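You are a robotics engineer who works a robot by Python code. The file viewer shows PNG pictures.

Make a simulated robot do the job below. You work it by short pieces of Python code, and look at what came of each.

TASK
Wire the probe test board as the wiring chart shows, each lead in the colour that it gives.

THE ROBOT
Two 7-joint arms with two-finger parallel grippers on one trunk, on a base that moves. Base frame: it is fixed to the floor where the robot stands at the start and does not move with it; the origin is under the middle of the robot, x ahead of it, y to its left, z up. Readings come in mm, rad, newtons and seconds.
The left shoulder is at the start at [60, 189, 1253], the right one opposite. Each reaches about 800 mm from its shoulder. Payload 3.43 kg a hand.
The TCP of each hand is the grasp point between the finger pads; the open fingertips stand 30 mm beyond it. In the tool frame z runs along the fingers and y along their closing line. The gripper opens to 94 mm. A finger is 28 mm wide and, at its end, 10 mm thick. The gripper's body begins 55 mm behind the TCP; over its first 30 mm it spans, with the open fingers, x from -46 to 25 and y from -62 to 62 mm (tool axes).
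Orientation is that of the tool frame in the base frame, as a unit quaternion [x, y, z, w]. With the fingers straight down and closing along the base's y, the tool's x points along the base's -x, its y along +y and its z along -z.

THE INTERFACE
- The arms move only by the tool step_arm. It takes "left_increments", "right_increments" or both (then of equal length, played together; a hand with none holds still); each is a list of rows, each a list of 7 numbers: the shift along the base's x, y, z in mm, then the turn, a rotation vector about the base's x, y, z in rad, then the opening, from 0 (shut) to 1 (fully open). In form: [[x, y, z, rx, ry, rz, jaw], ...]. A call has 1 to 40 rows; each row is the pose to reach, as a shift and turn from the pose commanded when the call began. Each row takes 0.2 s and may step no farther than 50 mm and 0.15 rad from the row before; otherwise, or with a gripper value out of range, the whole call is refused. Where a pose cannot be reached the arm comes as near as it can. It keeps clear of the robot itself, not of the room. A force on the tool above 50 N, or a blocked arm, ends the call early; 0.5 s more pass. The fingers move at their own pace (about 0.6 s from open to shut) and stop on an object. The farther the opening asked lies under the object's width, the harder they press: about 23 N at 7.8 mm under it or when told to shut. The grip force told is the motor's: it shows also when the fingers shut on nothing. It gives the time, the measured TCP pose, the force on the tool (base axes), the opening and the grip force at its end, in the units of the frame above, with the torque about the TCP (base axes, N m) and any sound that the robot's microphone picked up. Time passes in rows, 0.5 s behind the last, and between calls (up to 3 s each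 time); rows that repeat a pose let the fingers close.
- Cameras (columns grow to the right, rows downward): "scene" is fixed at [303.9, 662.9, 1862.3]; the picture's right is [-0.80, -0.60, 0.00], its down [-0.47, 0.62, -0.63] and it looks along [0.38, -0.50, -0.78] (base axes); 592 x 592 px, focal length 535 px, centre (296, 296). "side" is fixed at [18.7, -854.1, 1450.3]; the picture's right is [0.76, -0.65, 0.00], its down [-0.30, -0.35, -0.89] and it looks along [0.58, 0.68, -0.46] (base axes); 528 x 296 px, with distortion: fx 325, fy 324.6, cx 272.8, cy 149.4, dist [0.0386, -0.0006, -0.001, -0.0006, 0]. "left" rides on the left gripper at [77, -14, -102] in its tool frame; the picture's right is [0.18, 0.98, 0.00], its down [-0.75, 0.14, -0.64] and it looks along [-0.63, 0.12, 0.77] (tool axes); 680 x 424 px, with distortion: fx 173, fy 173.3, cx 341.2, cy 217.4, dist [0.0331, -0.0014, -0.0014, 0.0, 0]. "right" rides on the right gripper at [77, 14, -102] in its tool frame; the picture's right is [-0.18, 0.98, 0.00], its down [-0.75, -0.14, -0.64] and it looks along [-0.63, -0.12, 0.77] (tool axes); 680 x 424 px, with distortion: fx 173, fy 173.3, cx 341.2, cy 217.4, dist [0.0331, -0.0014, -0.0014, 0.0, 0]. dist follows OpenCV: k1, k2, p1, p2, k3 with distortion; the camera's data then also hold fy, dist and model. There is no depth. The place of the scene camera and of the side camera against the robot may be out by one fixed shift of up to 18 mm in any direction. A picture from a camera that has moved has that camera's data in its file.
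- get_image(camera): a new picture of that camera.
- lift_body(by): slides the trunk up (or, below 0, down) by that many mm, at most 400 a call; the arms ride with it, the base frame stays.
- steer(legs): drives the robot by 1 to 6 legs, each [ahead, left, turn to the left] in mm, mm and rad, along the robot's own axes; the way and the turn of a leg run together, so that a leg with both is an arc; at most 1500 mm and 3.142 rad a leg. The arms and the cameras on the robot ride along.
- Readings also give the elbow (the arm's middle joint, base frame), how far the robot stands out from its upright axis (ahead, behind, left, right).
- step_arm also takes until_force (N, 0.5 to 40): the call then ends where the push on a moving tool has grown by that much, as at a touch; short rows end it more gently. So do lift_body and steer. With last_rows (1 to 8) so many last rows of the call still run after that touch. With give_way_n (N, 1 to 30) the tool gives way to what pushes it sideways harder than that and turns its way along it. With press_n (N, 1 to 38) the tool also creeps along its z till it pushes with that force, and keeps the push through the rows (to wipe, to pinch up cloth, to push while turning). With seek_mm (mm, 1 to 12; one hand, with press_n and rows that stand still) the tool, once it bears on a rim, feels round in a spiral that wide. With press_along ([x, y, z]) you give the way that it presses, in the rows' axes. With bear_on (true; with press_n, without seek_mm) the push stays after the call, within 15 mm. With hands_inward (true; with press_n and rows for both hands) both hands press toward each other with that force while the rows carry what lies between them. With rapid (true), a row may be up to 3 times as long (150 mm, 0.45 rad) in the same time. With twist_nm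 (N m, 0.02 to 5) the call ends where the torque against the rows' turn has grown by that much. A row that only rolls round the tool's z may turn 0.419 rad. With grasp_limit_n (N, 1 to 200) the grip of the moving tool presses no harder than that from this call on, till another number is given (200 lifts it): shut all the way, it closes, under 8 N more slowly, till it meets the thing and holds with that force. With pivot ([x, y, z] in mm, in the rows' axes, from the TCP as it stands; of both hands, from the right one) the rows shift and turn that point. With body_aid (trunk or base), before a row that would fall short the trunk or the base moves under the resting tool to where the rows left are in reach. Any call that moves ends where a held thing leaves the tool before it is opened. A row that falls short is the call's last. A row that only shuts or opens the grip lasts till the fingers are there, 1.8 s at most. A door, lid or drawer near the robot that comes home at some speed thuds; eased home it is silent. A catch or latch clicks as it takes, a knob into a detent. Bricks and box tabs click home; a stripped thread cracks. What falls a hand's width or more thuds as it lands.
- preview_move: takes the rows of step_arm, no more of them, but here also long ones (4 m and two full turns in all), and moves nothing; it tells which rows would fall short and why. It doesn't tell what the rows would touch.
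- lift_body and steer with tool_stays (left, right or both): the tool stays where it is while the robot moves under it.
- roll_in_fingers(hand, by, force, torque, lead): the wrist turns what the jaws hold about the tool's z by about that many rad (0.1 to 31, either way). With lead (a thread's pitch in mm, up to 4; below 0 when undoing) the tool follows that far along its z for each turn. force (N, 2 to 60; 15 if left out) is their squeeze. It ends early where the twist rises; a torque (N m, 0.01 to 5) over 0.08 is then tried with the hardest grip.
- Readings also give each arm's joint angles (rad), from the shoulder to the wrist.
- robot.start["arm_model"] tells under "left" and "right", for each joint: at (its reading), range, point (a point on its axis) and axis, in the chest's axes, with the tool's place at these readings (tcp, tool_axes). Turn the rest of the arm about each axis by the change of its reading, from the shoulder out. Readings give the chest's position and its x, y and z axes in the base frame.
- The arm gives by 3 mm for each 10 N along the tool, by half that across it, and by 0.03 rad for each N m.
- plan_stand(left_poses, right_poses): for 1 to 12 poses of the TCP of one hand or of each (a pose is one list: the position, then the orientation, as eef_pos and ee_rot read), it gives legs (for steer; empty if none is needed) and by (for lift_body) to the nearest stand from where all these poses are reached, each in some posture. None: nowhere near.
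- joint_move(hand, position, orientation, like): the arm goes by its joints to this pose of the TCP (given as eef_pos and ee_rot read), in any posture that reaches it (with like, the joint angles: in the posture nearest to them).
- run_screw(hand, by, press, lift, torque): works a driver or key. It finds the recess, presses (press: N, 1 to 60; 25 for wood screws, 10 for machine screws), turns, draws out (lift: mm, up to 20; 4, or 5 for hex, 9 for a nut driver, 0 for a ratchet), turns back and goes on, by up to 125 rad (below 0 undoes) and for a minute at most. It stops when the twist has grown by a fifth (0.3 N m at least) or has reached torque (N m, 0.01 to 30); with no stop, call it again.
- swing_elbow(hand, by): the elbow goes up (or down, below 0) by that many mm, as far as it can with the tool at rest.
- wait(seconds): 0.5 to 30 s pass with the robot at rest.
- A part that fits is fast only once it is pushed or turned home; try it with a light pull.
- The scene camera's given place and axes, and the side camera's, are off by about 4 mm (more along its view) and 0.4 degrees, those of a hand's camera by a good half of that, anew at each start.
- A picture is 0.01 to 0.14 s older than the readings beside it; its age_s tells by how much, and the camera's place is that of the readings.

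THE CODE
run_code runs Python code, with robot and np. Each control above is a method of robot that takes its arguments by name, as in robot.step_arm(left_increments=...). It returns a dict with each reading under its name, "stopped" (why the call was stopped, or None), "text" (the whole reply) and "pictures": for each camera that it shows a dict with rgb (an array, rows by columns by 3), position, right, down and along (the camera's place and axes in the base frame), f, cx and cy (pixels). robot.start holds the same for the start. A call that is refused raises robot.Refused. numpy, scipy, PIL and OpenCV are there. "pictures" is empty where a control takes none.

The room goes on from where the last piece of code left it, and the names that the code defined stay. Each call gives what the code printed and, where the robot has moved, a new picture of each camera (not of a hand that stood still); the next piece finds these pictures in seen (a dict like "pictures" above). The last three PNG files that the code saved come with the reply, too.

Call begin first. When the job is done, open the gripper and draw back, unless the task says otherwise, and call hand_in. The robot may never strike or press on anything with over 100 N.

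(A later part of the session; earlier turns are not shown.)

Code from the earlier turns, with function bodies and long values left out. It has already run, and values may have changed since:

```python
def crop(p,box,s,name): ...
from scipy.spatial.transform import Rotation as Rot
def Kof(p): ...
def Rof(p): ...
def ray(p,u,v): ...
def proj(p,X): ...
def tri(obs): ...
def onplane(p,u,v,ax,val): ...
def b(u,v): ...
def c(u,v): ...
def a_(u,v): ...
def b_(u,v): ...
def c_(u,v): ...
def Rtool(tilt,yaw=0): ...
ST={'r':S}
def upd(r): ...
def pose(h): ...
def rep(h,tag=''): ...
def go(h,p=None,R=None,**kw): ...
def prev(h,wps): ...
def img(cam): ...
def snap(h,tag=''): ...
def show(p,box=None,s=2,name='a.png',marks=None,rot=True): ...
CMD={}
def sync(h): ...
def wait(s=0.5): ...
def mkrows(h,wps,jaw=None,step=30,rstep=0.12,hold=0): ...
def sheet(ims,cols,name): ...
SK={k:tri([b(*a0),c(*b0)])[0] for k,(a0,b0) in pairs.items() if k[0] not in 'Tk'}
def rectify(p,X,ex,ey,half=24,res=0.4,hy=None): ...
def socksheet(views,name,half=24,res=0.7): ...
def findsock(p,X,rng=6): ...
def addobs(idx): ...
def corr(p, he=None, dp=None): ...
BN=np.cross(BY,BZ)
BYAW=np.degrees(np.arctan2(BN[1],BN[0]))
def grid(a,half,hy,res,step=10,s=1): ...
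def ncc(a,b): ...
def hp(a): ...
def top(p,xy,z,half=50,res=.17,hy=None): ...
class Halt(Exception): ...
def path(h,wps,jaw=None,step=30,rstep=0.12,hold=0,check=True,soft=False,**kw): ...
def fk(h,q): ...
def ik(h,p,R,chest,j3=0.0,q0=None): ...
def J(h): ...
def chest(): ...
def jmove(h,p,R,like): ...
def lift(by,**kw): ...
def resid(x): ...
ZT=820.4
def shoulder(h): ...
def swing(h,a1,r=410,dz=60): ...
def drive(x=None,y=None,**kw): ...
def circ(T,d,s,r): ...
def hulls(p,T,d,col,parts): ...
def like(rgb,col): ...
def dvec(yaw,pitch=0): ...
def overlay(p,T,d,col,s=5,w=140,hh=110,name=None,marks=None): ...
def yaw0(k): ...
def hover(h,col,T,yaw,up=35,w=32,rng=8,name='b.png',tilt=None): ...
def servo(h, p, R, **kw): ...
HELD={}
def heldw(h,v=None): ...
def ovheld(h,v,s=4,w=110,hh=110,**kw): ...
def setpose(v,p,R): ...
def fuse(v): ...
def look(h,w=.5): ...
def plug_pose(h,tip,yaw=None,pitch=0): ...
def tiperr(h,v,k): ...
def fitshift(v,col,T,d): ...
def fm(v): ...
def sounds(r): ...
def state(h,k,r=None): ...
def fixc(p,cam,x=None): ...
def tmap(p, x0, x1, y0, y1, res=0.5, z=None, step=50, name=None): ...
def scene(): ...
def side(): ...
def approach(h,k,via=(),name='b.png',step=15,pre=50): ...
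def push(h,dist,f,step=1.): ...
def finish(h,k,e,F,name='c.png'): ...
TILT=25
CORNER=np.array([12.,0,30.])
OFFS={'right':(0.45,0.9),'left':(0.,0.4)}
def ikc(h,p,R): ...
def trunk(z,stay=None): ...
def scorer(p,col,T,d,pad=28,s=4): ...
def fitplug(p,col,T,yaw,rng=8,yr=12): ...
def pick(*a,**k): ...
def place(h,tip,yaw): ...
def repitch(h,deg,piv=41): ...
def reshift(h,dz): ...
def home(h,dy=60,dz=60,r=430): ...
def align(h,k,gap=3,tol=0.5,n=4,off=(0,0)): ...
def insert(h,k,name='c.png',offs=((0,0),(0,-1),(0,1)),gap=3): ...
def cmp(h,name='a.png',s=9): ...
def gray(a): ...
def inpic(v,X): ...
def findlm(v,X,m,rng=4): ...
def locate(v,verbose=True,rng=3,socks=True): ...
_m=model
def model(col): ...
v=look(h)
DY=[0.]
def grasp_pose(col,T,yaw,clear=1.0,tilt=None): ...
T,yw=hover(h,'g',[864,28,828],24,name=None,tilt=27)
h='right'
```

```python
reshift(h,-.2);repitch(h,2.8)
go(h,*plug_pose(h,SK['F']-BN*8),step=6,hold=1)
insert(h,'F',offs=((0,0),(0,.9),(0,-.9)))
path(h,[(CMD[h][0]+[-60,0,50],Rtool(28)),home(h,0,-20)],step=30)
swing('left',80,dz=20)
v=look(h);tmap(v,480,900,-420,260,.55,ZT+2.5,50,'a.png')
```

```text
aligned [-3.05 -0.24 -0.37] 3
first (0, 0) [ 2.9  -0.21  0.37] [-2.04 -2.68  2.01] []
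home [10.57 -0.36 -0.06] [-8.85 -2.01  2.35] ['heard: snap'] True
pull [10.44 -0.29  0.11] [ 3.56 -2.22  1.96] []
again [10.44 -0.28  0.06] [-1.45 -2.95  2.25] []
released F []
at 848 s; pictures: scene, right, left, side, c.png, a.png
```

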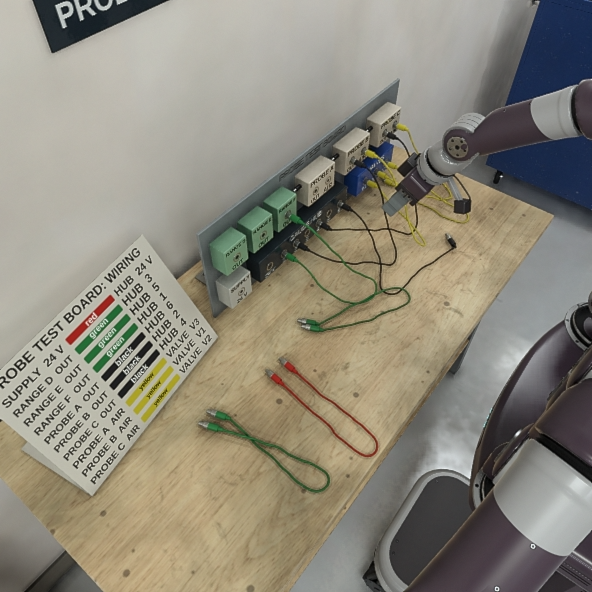

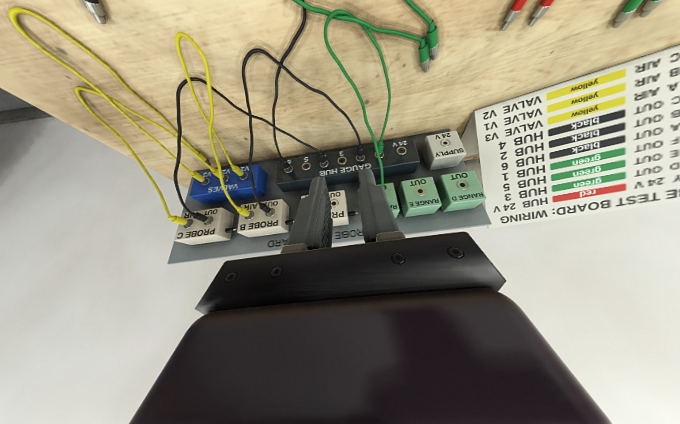

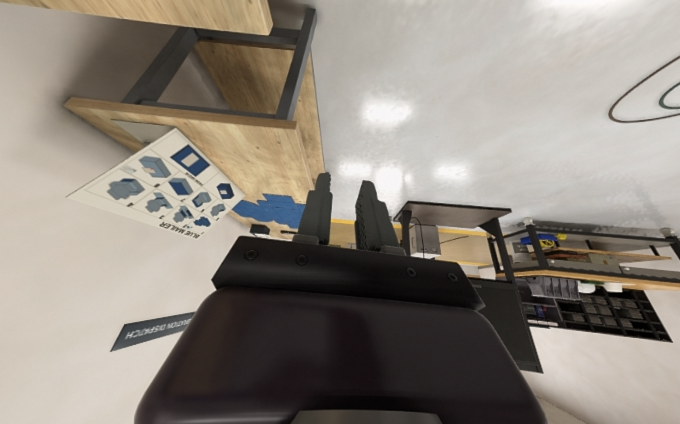

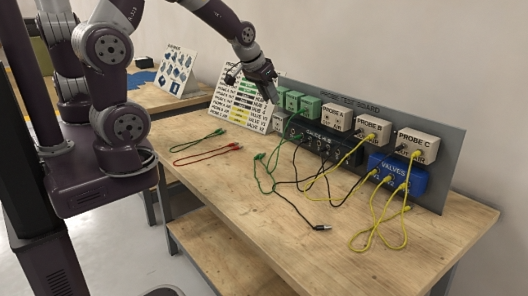

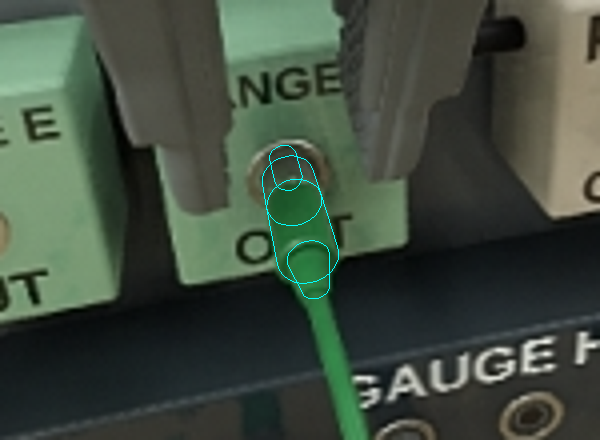

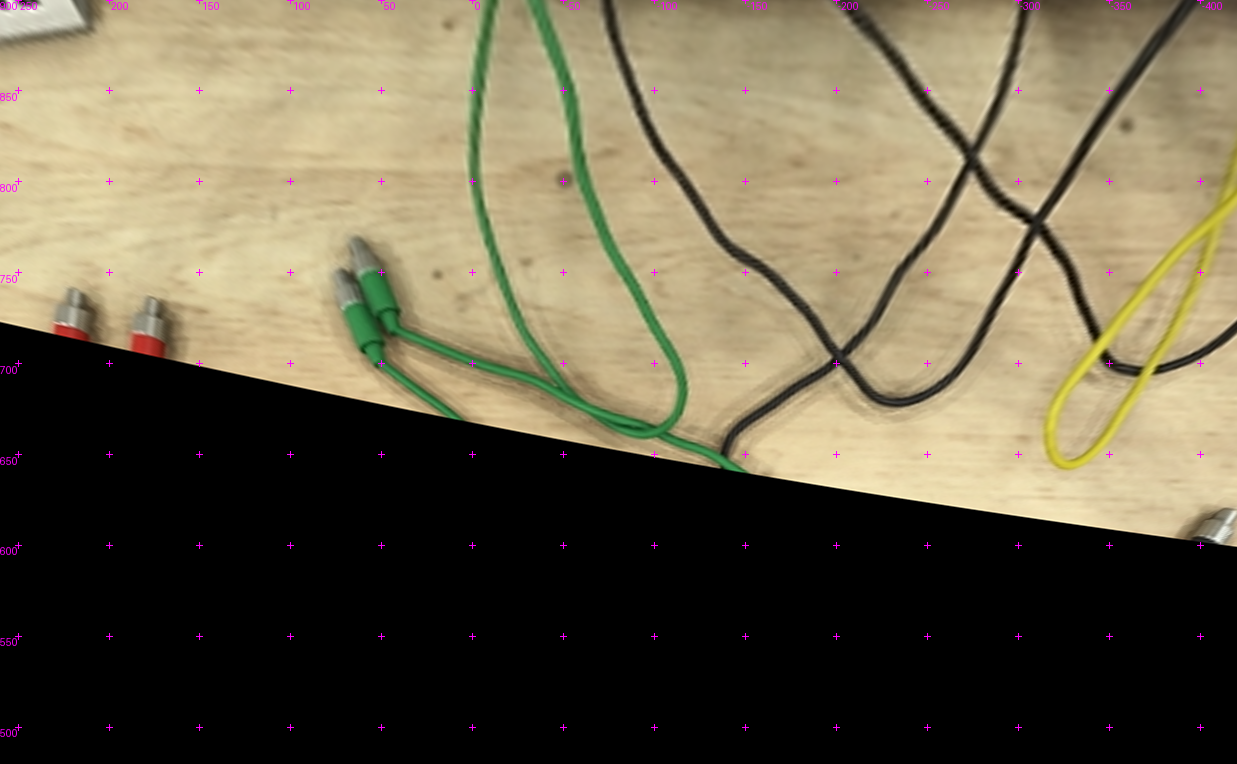

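```python
trunk(1010)
go(h,[640,0,950],Rtool(18,40),step=25);v=look(h);print(J(h))
tmap(v,580,820,-140,140,.3,ZT+2.5,20,'a.png')
tmap(scene(),420,900,-420,420,.8,ZT+4,50,'b.png')
```

```text
[-0.19  0.2   0.41  1.59  0.25  0.67 -0.68]
at 853 s; pictures: scene, right, left, side, a.png, b.png
```

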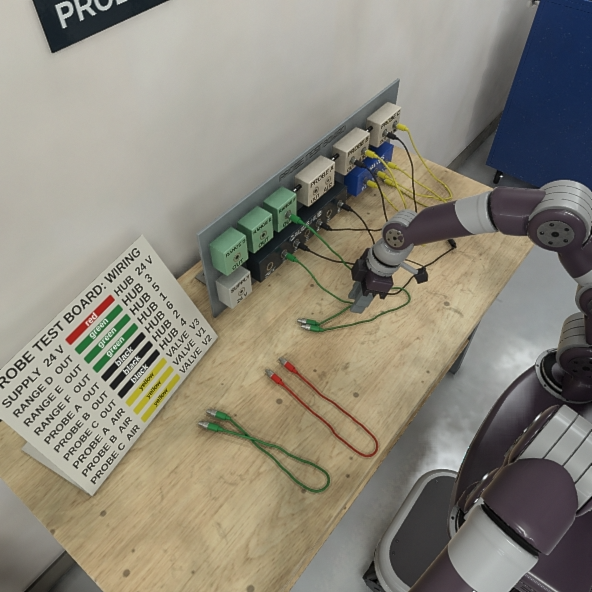

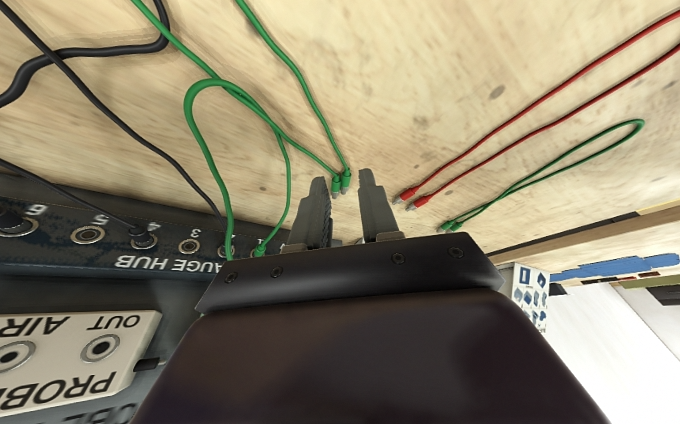

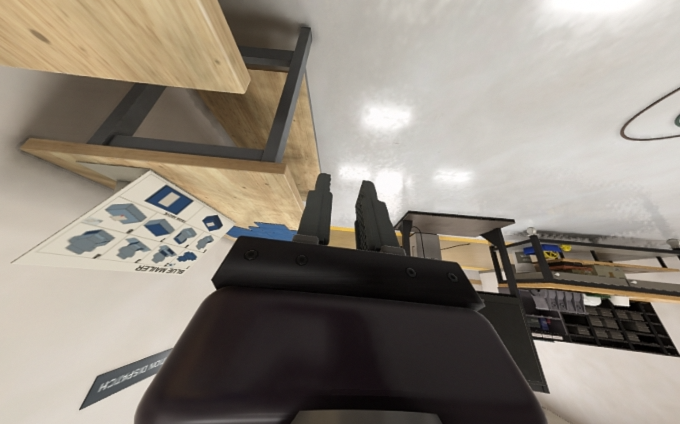

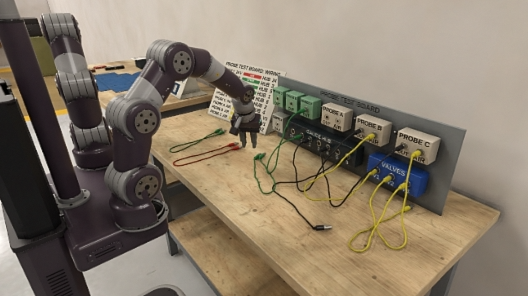

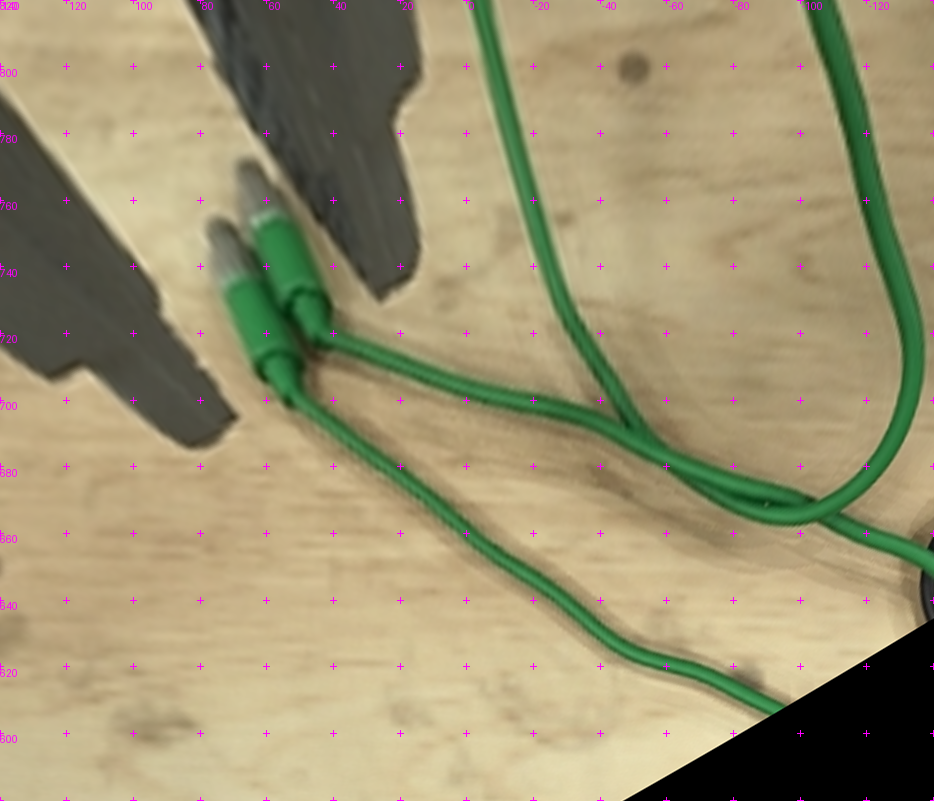

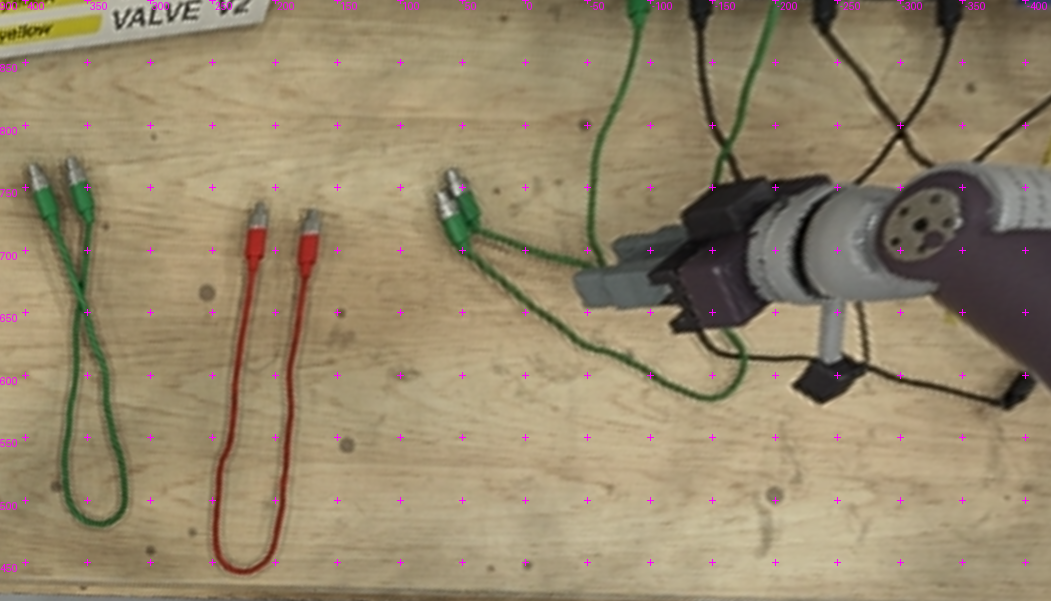

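```python
def cable_grab(h,xy,yaw,tilt=15,w=22):
    R=Rtool(tilt,yaw);p=np.array([xy[0],xy[1],ZT+1])-dvec(yaw)*4-R.apply(CORNER)
    go(h,p+[0,0,25],R,jaw=w/94,step=20,hold=2);v=look(h)
    go(h,CMD[h][0]+(p-v['tcp'])+[0,0,6],step=4,until_force=3,soft=True,check=False)
    r=go(h,CMD[h][0]+[0,0,-10],step=.8,until_force=2.5,soft=True,check=False)
    v=look(h);print('off',v['tcp']-p)
    go(h,jaw=0,hold=3,check=False);wait(.5);print('width',ST['r'][h+'_gripper_width'])
cable_grab(h,(665,5),53)
path(h,[(CMD[h][0]+[0,0,6],None),(CMD[h][0]+[-55,0,6],Rtool(15,35))],step=10,rstep=.06)
go(h,jaw=26/94,hold=2,check=False)
path(h,[(CMD[h][0]+[0,0,50],None),([630,20,930],Rtool(22,25))],step=20);v=look(h)
tmap(v,580,820,-140,140,.35,ZT+7.5,20,'a.png')
```

```text
off [-0.71  1.99 -0.61]
width 3.9
at 867 s; pictures: scene, right, side, a.png
```

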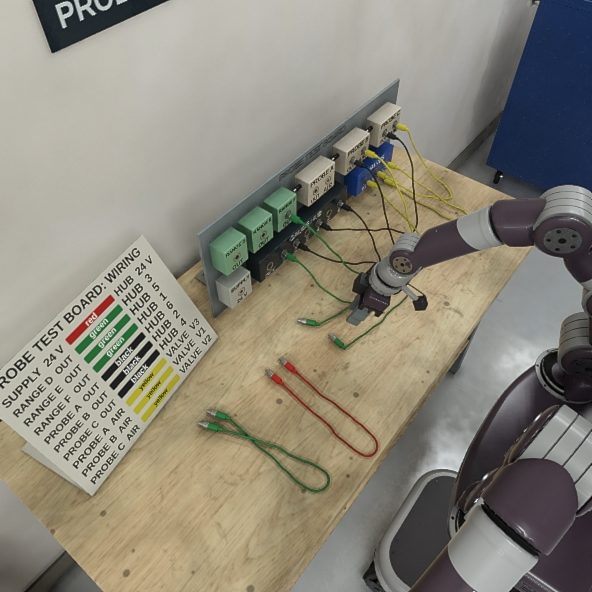

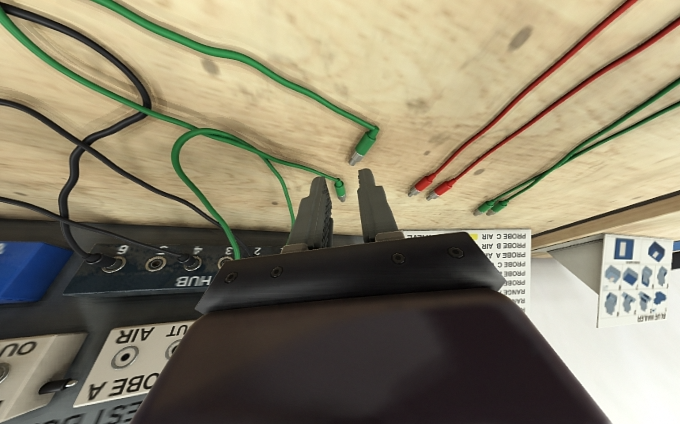

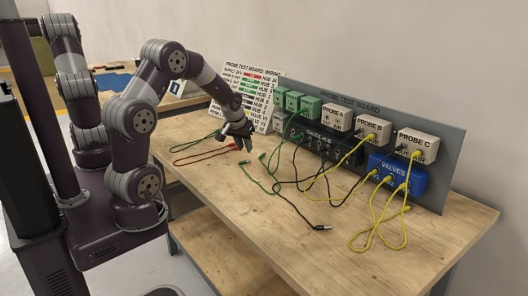

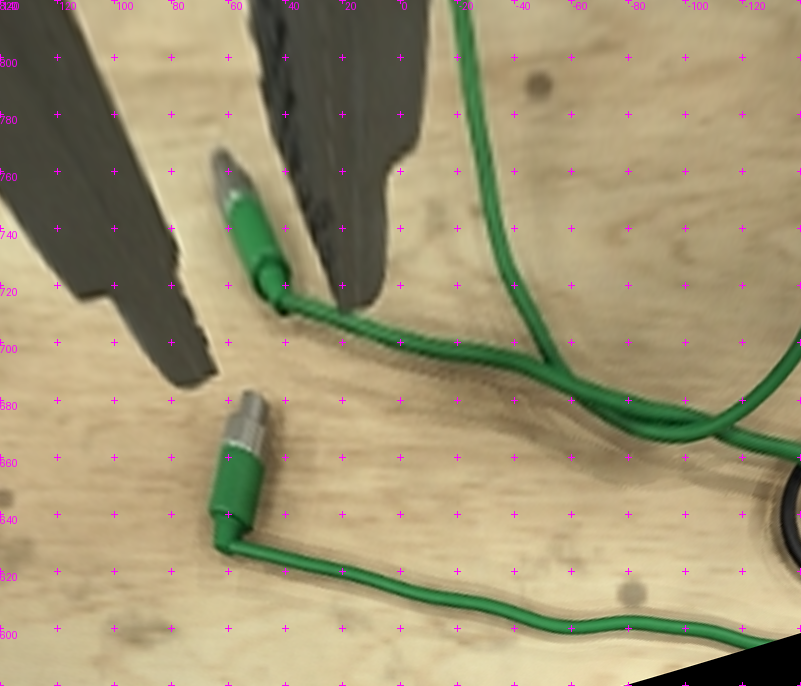

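```python
ROLL=[0.]
def plug_pose(h,tip,yaw=None,pitch=0,roll=None):
    H=HELD[h];t=np.degrees(np.arctan2(H['d'][2],-H['d'][0]));yaw=BYAW if yaw is None else yaw
    R=Rot.from_rotvec(dvec(yaw)*np.radians(ROLL[0] if roll is None else roll))*Rtool(t+pitch,yaw);return np.array(tip)-R.apply(H['T']),R
T,yw=hover(h,'g',[680,51,828],-12,name=None)
pick(h,'g',T,yw)
path(h,[plug_pose(h,[660,20,900],-5),plug_pose(h,[660,-100,960],0)],step=20)
trunk(1060,'right')
ROLL[0]=15
path(h,[plug_pose(h,[700,-160,970],0),plug_pose(h,[780,-140,935])],step=20);print(J(h))
approach(h,'H3',pre=45);cmp(h,'c.png')
print(prev(h,[plug_pose(h,SK['H3']+BN*24)]))
```

```text
fit [679.69  51.63 827.9 ] -12.8 0.65 J [-0.5   0.26  0.6   1.5  -0.59  0.52  1.19]
fit [679.97  50.35 827.9 ] -12.5 0.59
touch True off [ 0.99  0.54 -0.83] [0.47, -0.05, -0.17]
width 13.6 13.6 F [0.36, 0.24, -0.06] held [-23.63   0.35  38.27] J [-0.5   0.26  0.62  1.5  -0.61  0.51  1.23]
[ 0.17  0.48  0.41  1.34  0.57  0.58 -0.52]
locate 13 [ 0.02 -0.05  0.12] rms 0.15
(array([-20.18,  -1.22,  -0.78]), array([-0.25, -0.11])) J [ 0.12  0.81  0.26  1.02  0.46  0.67 -0.34] F [-0.1, 0.85, 0.05] w 13.5
every row is in reach
at 888 s; pictures: scene, right, left, side, a.png, b.png, c.png
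```

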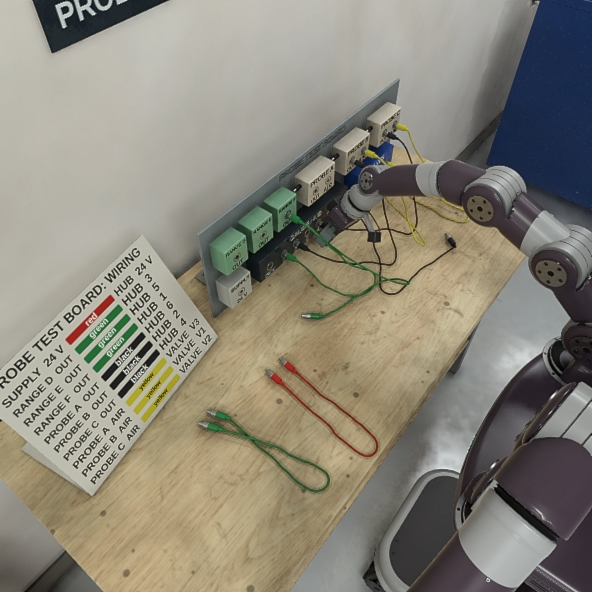

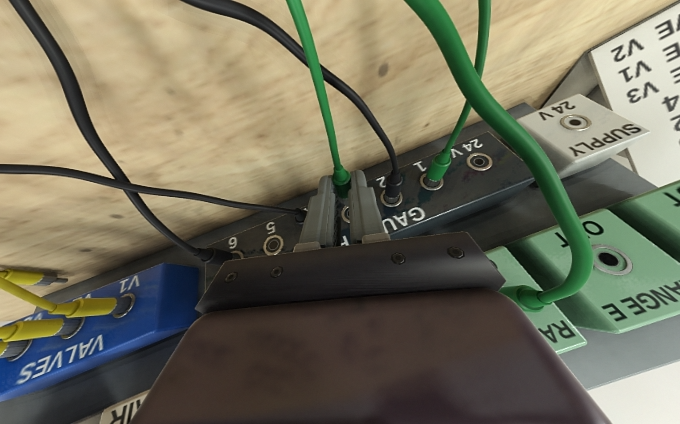

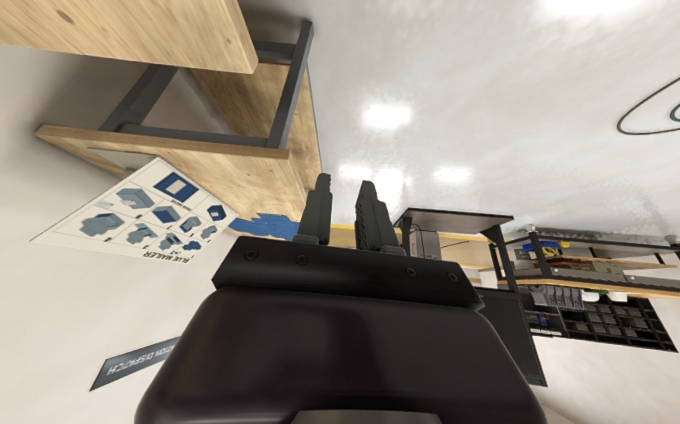

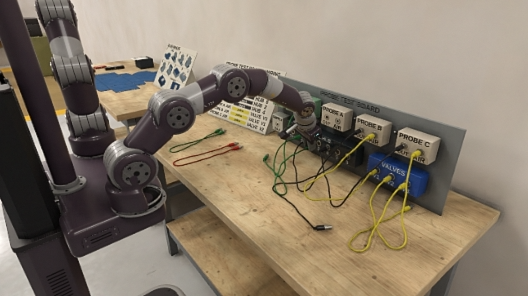

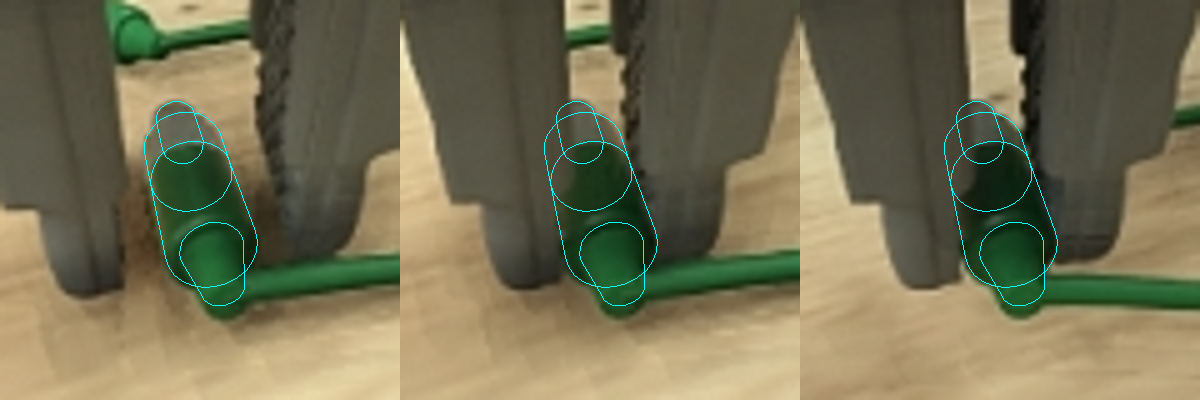

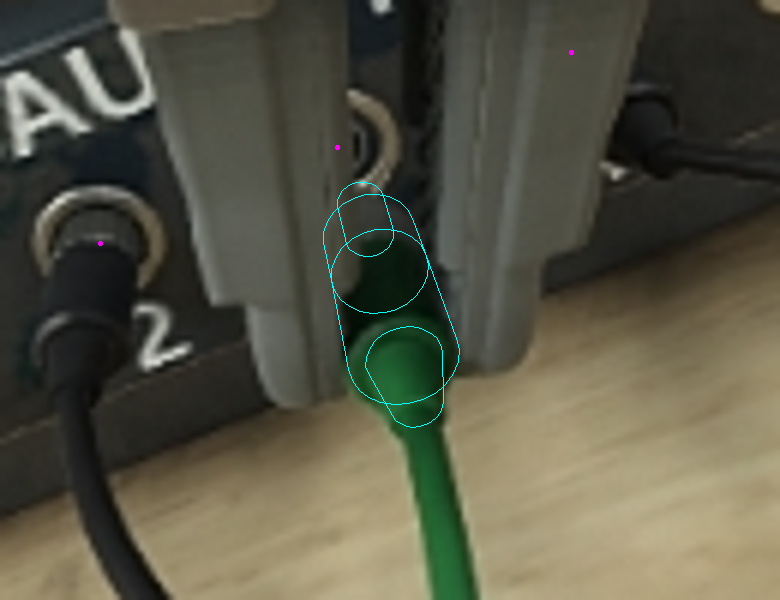

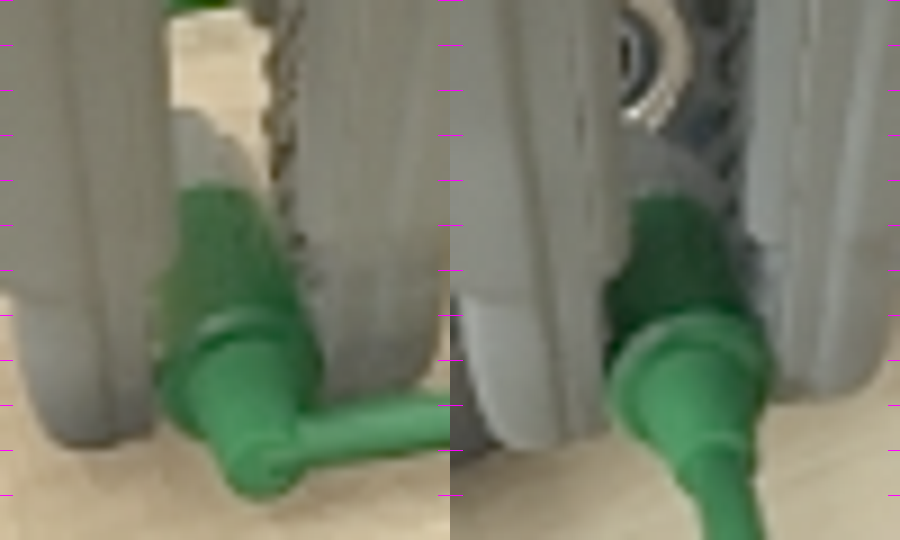

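```python
reshift(h,-.1);repitch(h,2.6)
go(h,*plug_pose(h,SK['H3']-BN*8),step=6,hold=1)
insert(h,'H3',offs=((0,0),(0,.9),(0,-.9)));ROLL[0]=0
path(h,[(CMD[h][0]+[-70,-15,30],None),([640,-150,1040],Rtool(25,0)),([620,0,1000],Rtool(20,20))],step=25)
v=look(h);tmap(v,560,860,-200,240,.4,ZT+7.5,20,'a.png')
```

```text
aligned [-3.23 -0.33 -0.6 ] 4
first (0, 0) [ 4.47 -0.1   0.36] [ 0.41 -2.33  2.48] []
home [12.05 -0.03 -0.03] [-5.72 -1.95  2.98] ['heard: snap'] True
pull [11.79 -0.06  0.06] [ 5.71 -2.13  1.23] []
again [11.71 -0.02  0.  ] [-2.18 -2.33  1.29] []
released H3 []
at 917 s; pictures: scene, right, side, c.png, a.png
```

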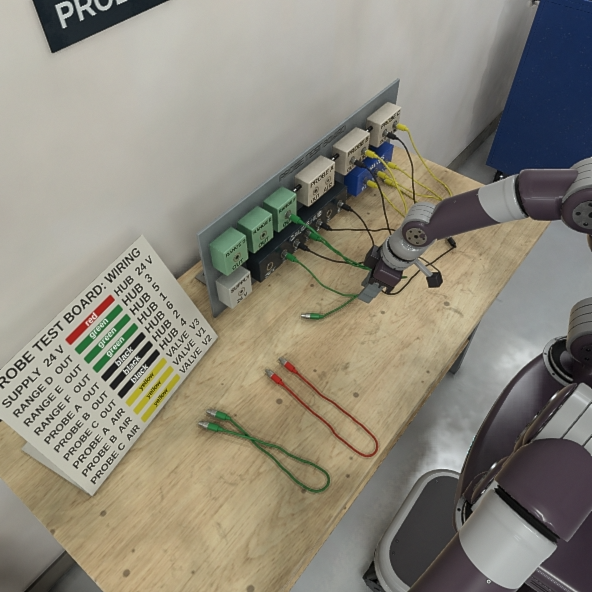

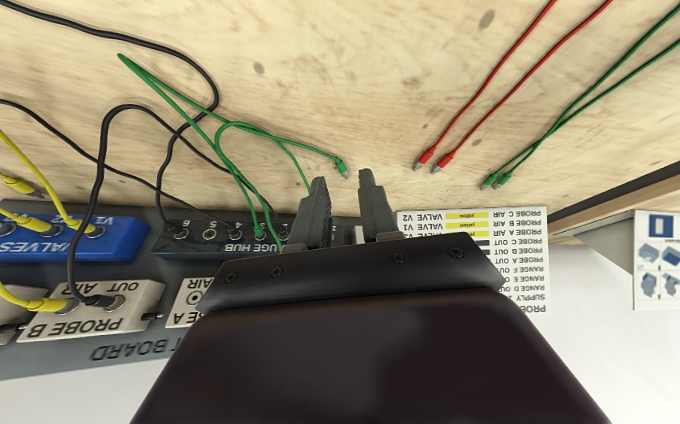

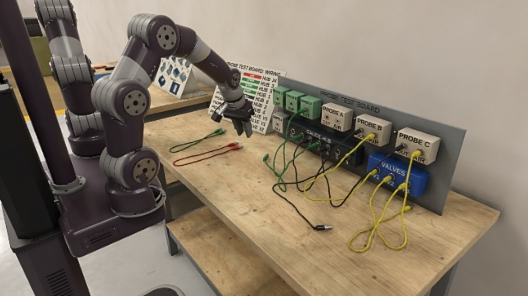

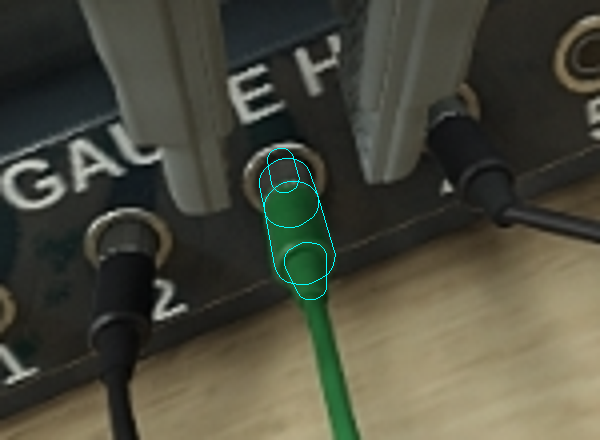

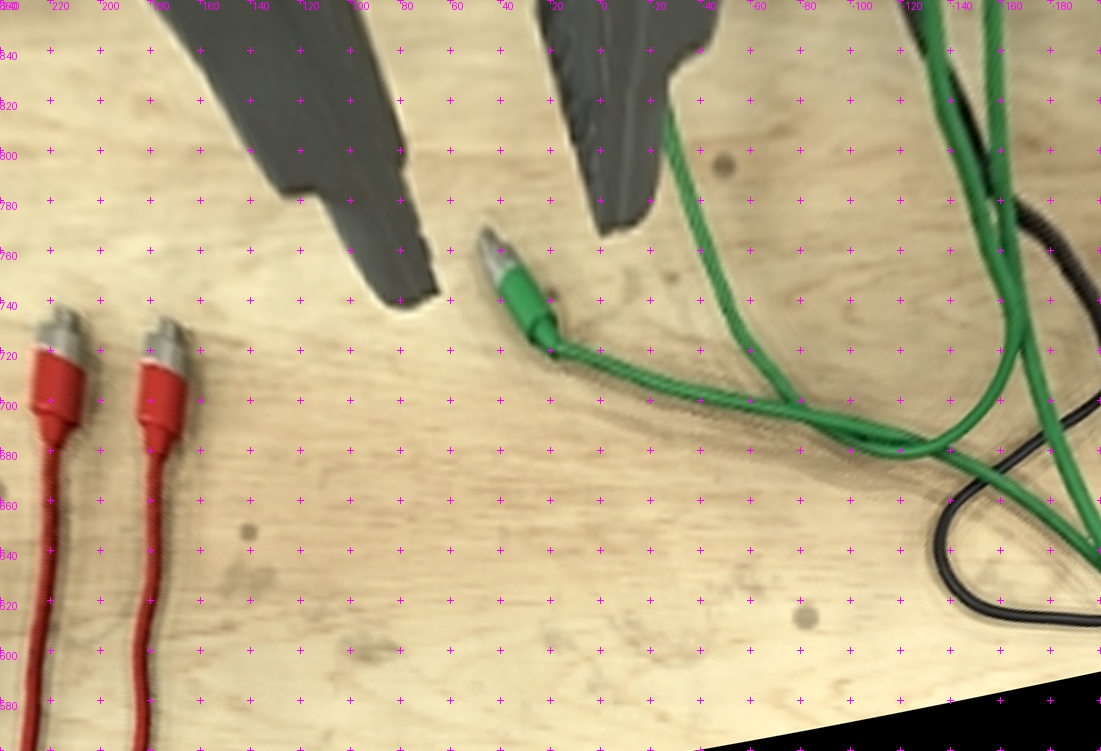

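```python
drive(x=90,y=110,tool_stays='right');trunk(1000,'right')
T,yw=hover(h,'g',[765,45,828],32,name=None)
pick(h,'g',T,yw,name=None)
place(h,[595,25],20)
go(h,[600,-60,1020],Rtool(25,0),step=25)
swing('left',10,dz=20)
drive(x=140,y=60);trunk(1030)
h='left'
T,yw=hover(h,'r',[731,172,828],-7)
tmap(scene(),420,900,-420,420,.8,ZT+4,50,'a.png')
```

```text
base [95.1, 114.4, 0.003]
fit [763.24  48.84 827.9 ] 33.3 0.7 J [-0.11  0.72  0.29  1.07  0.3   0.68 -0.65]
fit [763.55  45.83 827.9 ] 33.0 0.63
touch True off [-0.35  0.42  0.51] [0.21, -0.11, 0.14]
width 13.8 13.8 F [-0.12, 0.16, -0.44] held [-24.75   0.35  38.75] J [-0.1   0.71  0.3   1.08  0.31  0.67 -0.68]
base [136.4, 57.1, -0.001]
fit [731.29 172.26 827.9 ] -6.5 0.5 J [-0.14  0.41  0.45  1.55 -0.04  0.3   0.05]
at 956 s; pictures: scene, right, left, side, b.png, a.png
```

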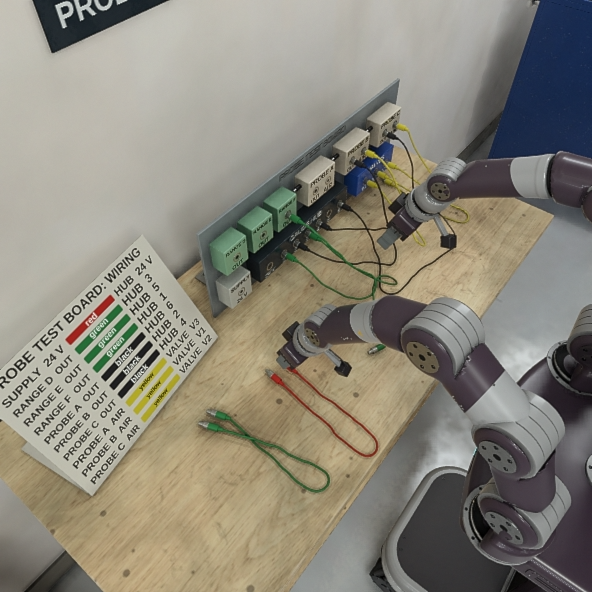

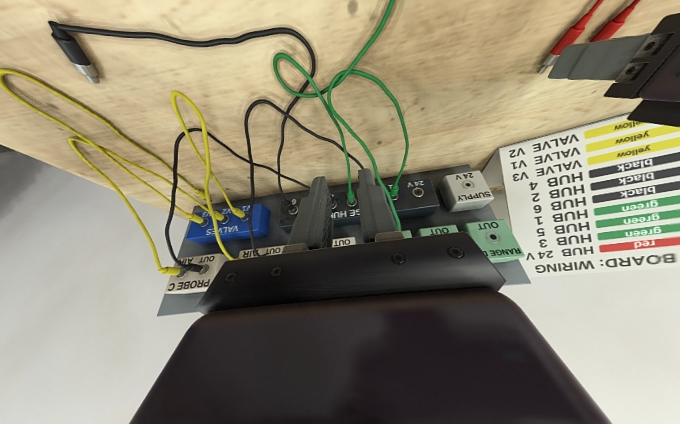

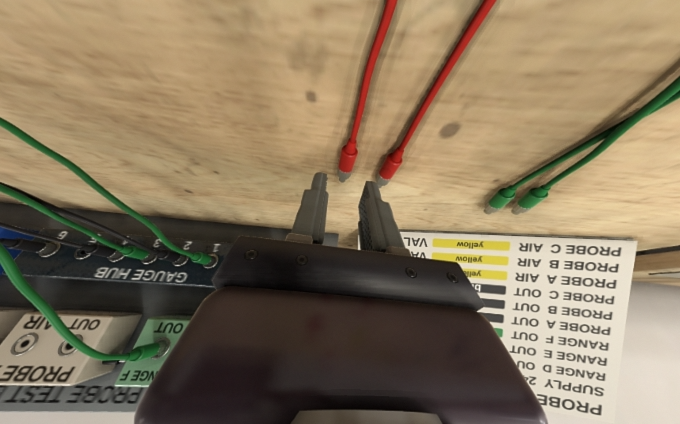

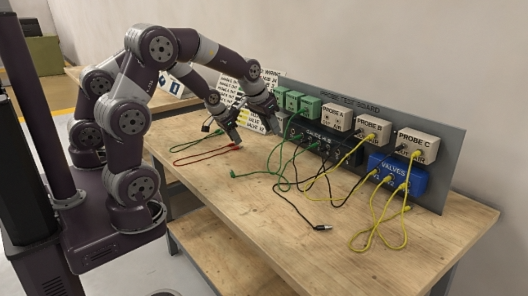

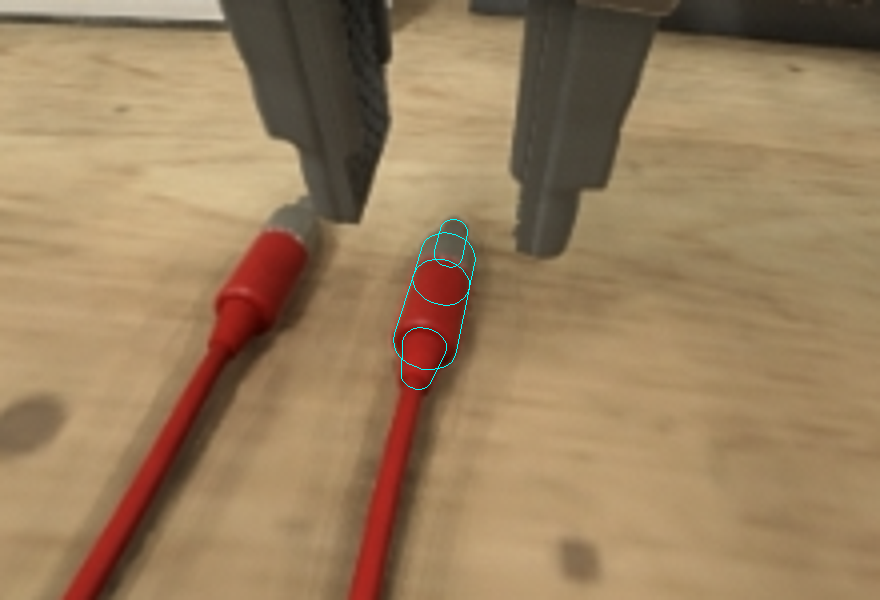

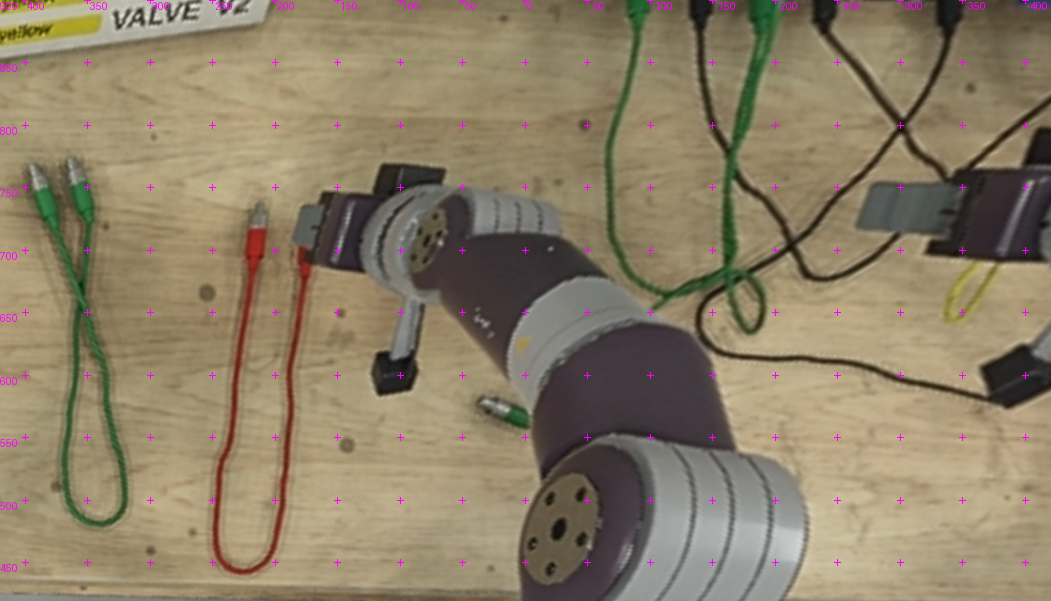

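```python
pick(h,'r',T,yw)
ROLL[0]=-15
path(h,[plug_pose(h,[700,90,900],-5,roll=-5),plug_pose(h,[770,30,915])],step=20);print(J(h))
drive(y=-40,tool_stays='left');trunk(1060,'left')
approach(h,'H24',pre=45);cmp(h,'c.png')
print(prev(h,[plug_pose(h,SK['H24']+BN*24)]))
```

```text
fit [731.05 173.14 827.9 ] -6.5 0.5
touch True off [-0.55 -0.23 -0.54] [-0.31, -0.01, 0.15]
width 13.4 0.2 F [-0.18, 0.05, -0.27] held [-24.61   0.    38.36] J [-0.14  0.41  0.45  1.55 -0.03  0.3   0.05]
Traceback (most recent call last):
  File "code75", line 2, in <module>
    pick(h,'r',T,yw)
    ~~~~^^^^^^^^^^^^
  File "code38", line 4, in pick
    k.setdefault('qmin',.35);return _pick(*a,**k)
                                    ~~~~~^^^^^^^^
  File "code27", line 22, in pick
    if not 9.5<ST['r'][h+'_gripper_width']<15.5: raise Halt('width')
                                                 ^^^^^^^^^^^^^^^^^^^
Halt: width
at 966 s; pictures: scene, left, side, a.png
```

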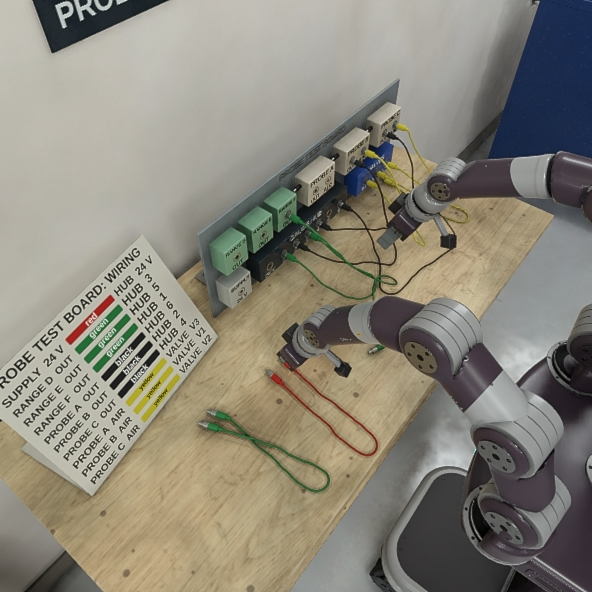

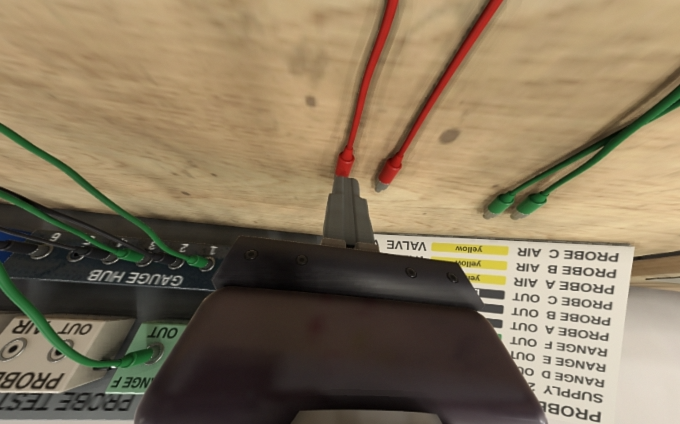

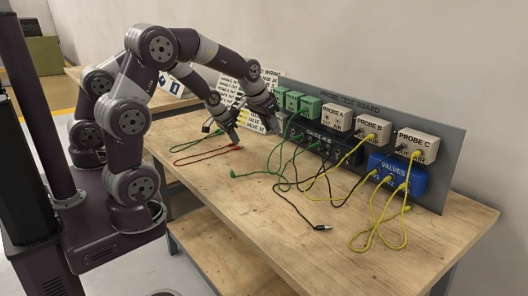

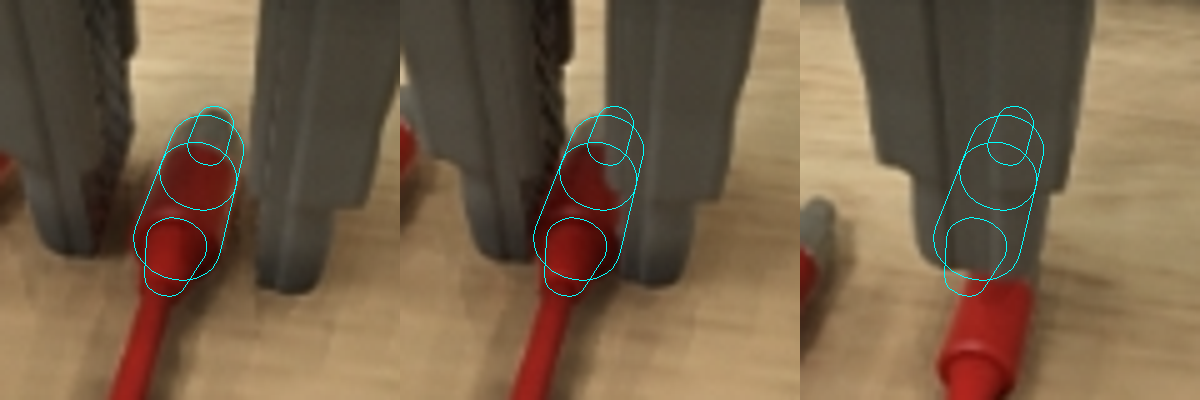

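```python
def pick(h,col,T,yaw,w=26,tilt=None,name='a.png',first=20,qmin=.3):
    p,R=grasp_pose(col,T,yaw,tilt=tilt)
    servo(h,p+[0,0,first],R,jaw=w/94,step=10,hold=3);v=look(h)
    T,yaw,q=fitplug(v,col,T,yaw,4,6);print('fit',T,round(yaw,1),q)
    if q<qmin: overlay(v,T,dvec(yaw),col,name='a.png'); raise Halt('bad fit')
    p,R=grasp_pose(col,T,yaw,tilt=tilt)
    go(h,CMD[h][0]+(p-v['tcp'])+[0,0,first-3],R*v['Rt'].inv()*CMD[h][1],step=5,hold=2,check=False)
    r=go(h,CMD[h][0]+[0,0,-(first-3)+5],step=3,until_force=3,soft=True,check=False)
    if not r['stopped']: r=go(h,CMD[h][0]+[0,0,-10],step=.8,until_force=2.5,soft=True,check=False)
    v0=look(h);dz=v0['tcp'][2]-p[2];print('touch',bool(r['stopped']),'off',v0['tcp']-p)
    if dz>2.5: overlay(v0,T,dvec(yaw),col,name='a.png'); raise Halt('touched too high')
    go(h,jaw=0,hold=3,check=False);v1=look(h);w1=ST['r'][h+'_gripper_width']
    pm,Rm=v1['tcp'],v1['Rt']
    Tt=Rm.inv().apply(T-pm);Tt[1]=0
    Tt2=Rm.apply(Tt);Tt2[2]=Rm.apply(CORNER)[2]+model(col)['R']-0.3+OFFS[h][1];Tt=Rm.inv().apply(Tt2);Tt[1]=OFFS[h][0]
    dt=Rm.inv().apply(dvec(yaw));dt[1]=0;dt/=np.linalg.norm(dt)
    HELD[h]=dict(col=col,T=Tt,d=dt,v=v1,v0=v0);c0=CMD[h][0]
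    path(h,[(c0+[0,0,z],None) for z in (1,2.5,4.5,7,10,14,19,25,30)],hold=2,check=False);v2=look(h)
    print('width',w1,ST['r'][h+'_gripper_width'],'F',ST['r'][h+'_mean force'],'J',J(h))
    if name: sheet([ovheld(h,x,s=4,w=80,hh=80) for x in (v0,v1,v2)],3,name)
    if not 9.5<ST['r'][h+'_gripper_width']<15.5: raise Halt('width')
OFFS['left']=(0.1,-0.1)
go(h,jaw=32/94,hold=2,check=False)
T,yw=hover(h,'r',T,yw,name=None)
pick(h,'r',T,yw)
ROLL[0]=-15
path(h,[plug_pose(h,[700,90,900],-5,roll=-5),plug_pose(h,[770,30,915])],step=20);print(J(h))
drive(y=-40,tool_stays='left');trunk(1060,'left')
approach(h,'H24',pre=45);cmp(h,'c.png')
print(prev(h,[plug_pose(h,SK['H24']+BN*24)]))
```

```text
fit [734.   170.62 827.9 ] -7.6 0.5 J [-0.13  0.4   0.45  1.55 -0.02  0.3   0.04]
fit [733.46 170.46 827.9 ] -7.2 0.49
touch True off [0.07 0.85 0.59]
width 13.6 13.6 F [-0.22, -0.06, -0.13] J [-0.14  0.42  0.45  1.53 -0.03  0.29  0.04]
[-0.33  0.57  0.3   1.26  0.19  0.53  0.23]
base [136.8, -38.7, -0.009]
locate 13 [ 0.11 -0.46 -0.7 ] rms 0.175
(array([-20.91,   1.62,   0.34]), array([0.18, 0.13])) J [-0.12  0.89  0.21  0.94  0.31  0.65 -0.04] F [-0.14, -0.29, -0.36] w 13.6
every row is in reach
at 990 s; pictures: scene, right, left, side, a.png, b.png, c.png
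```

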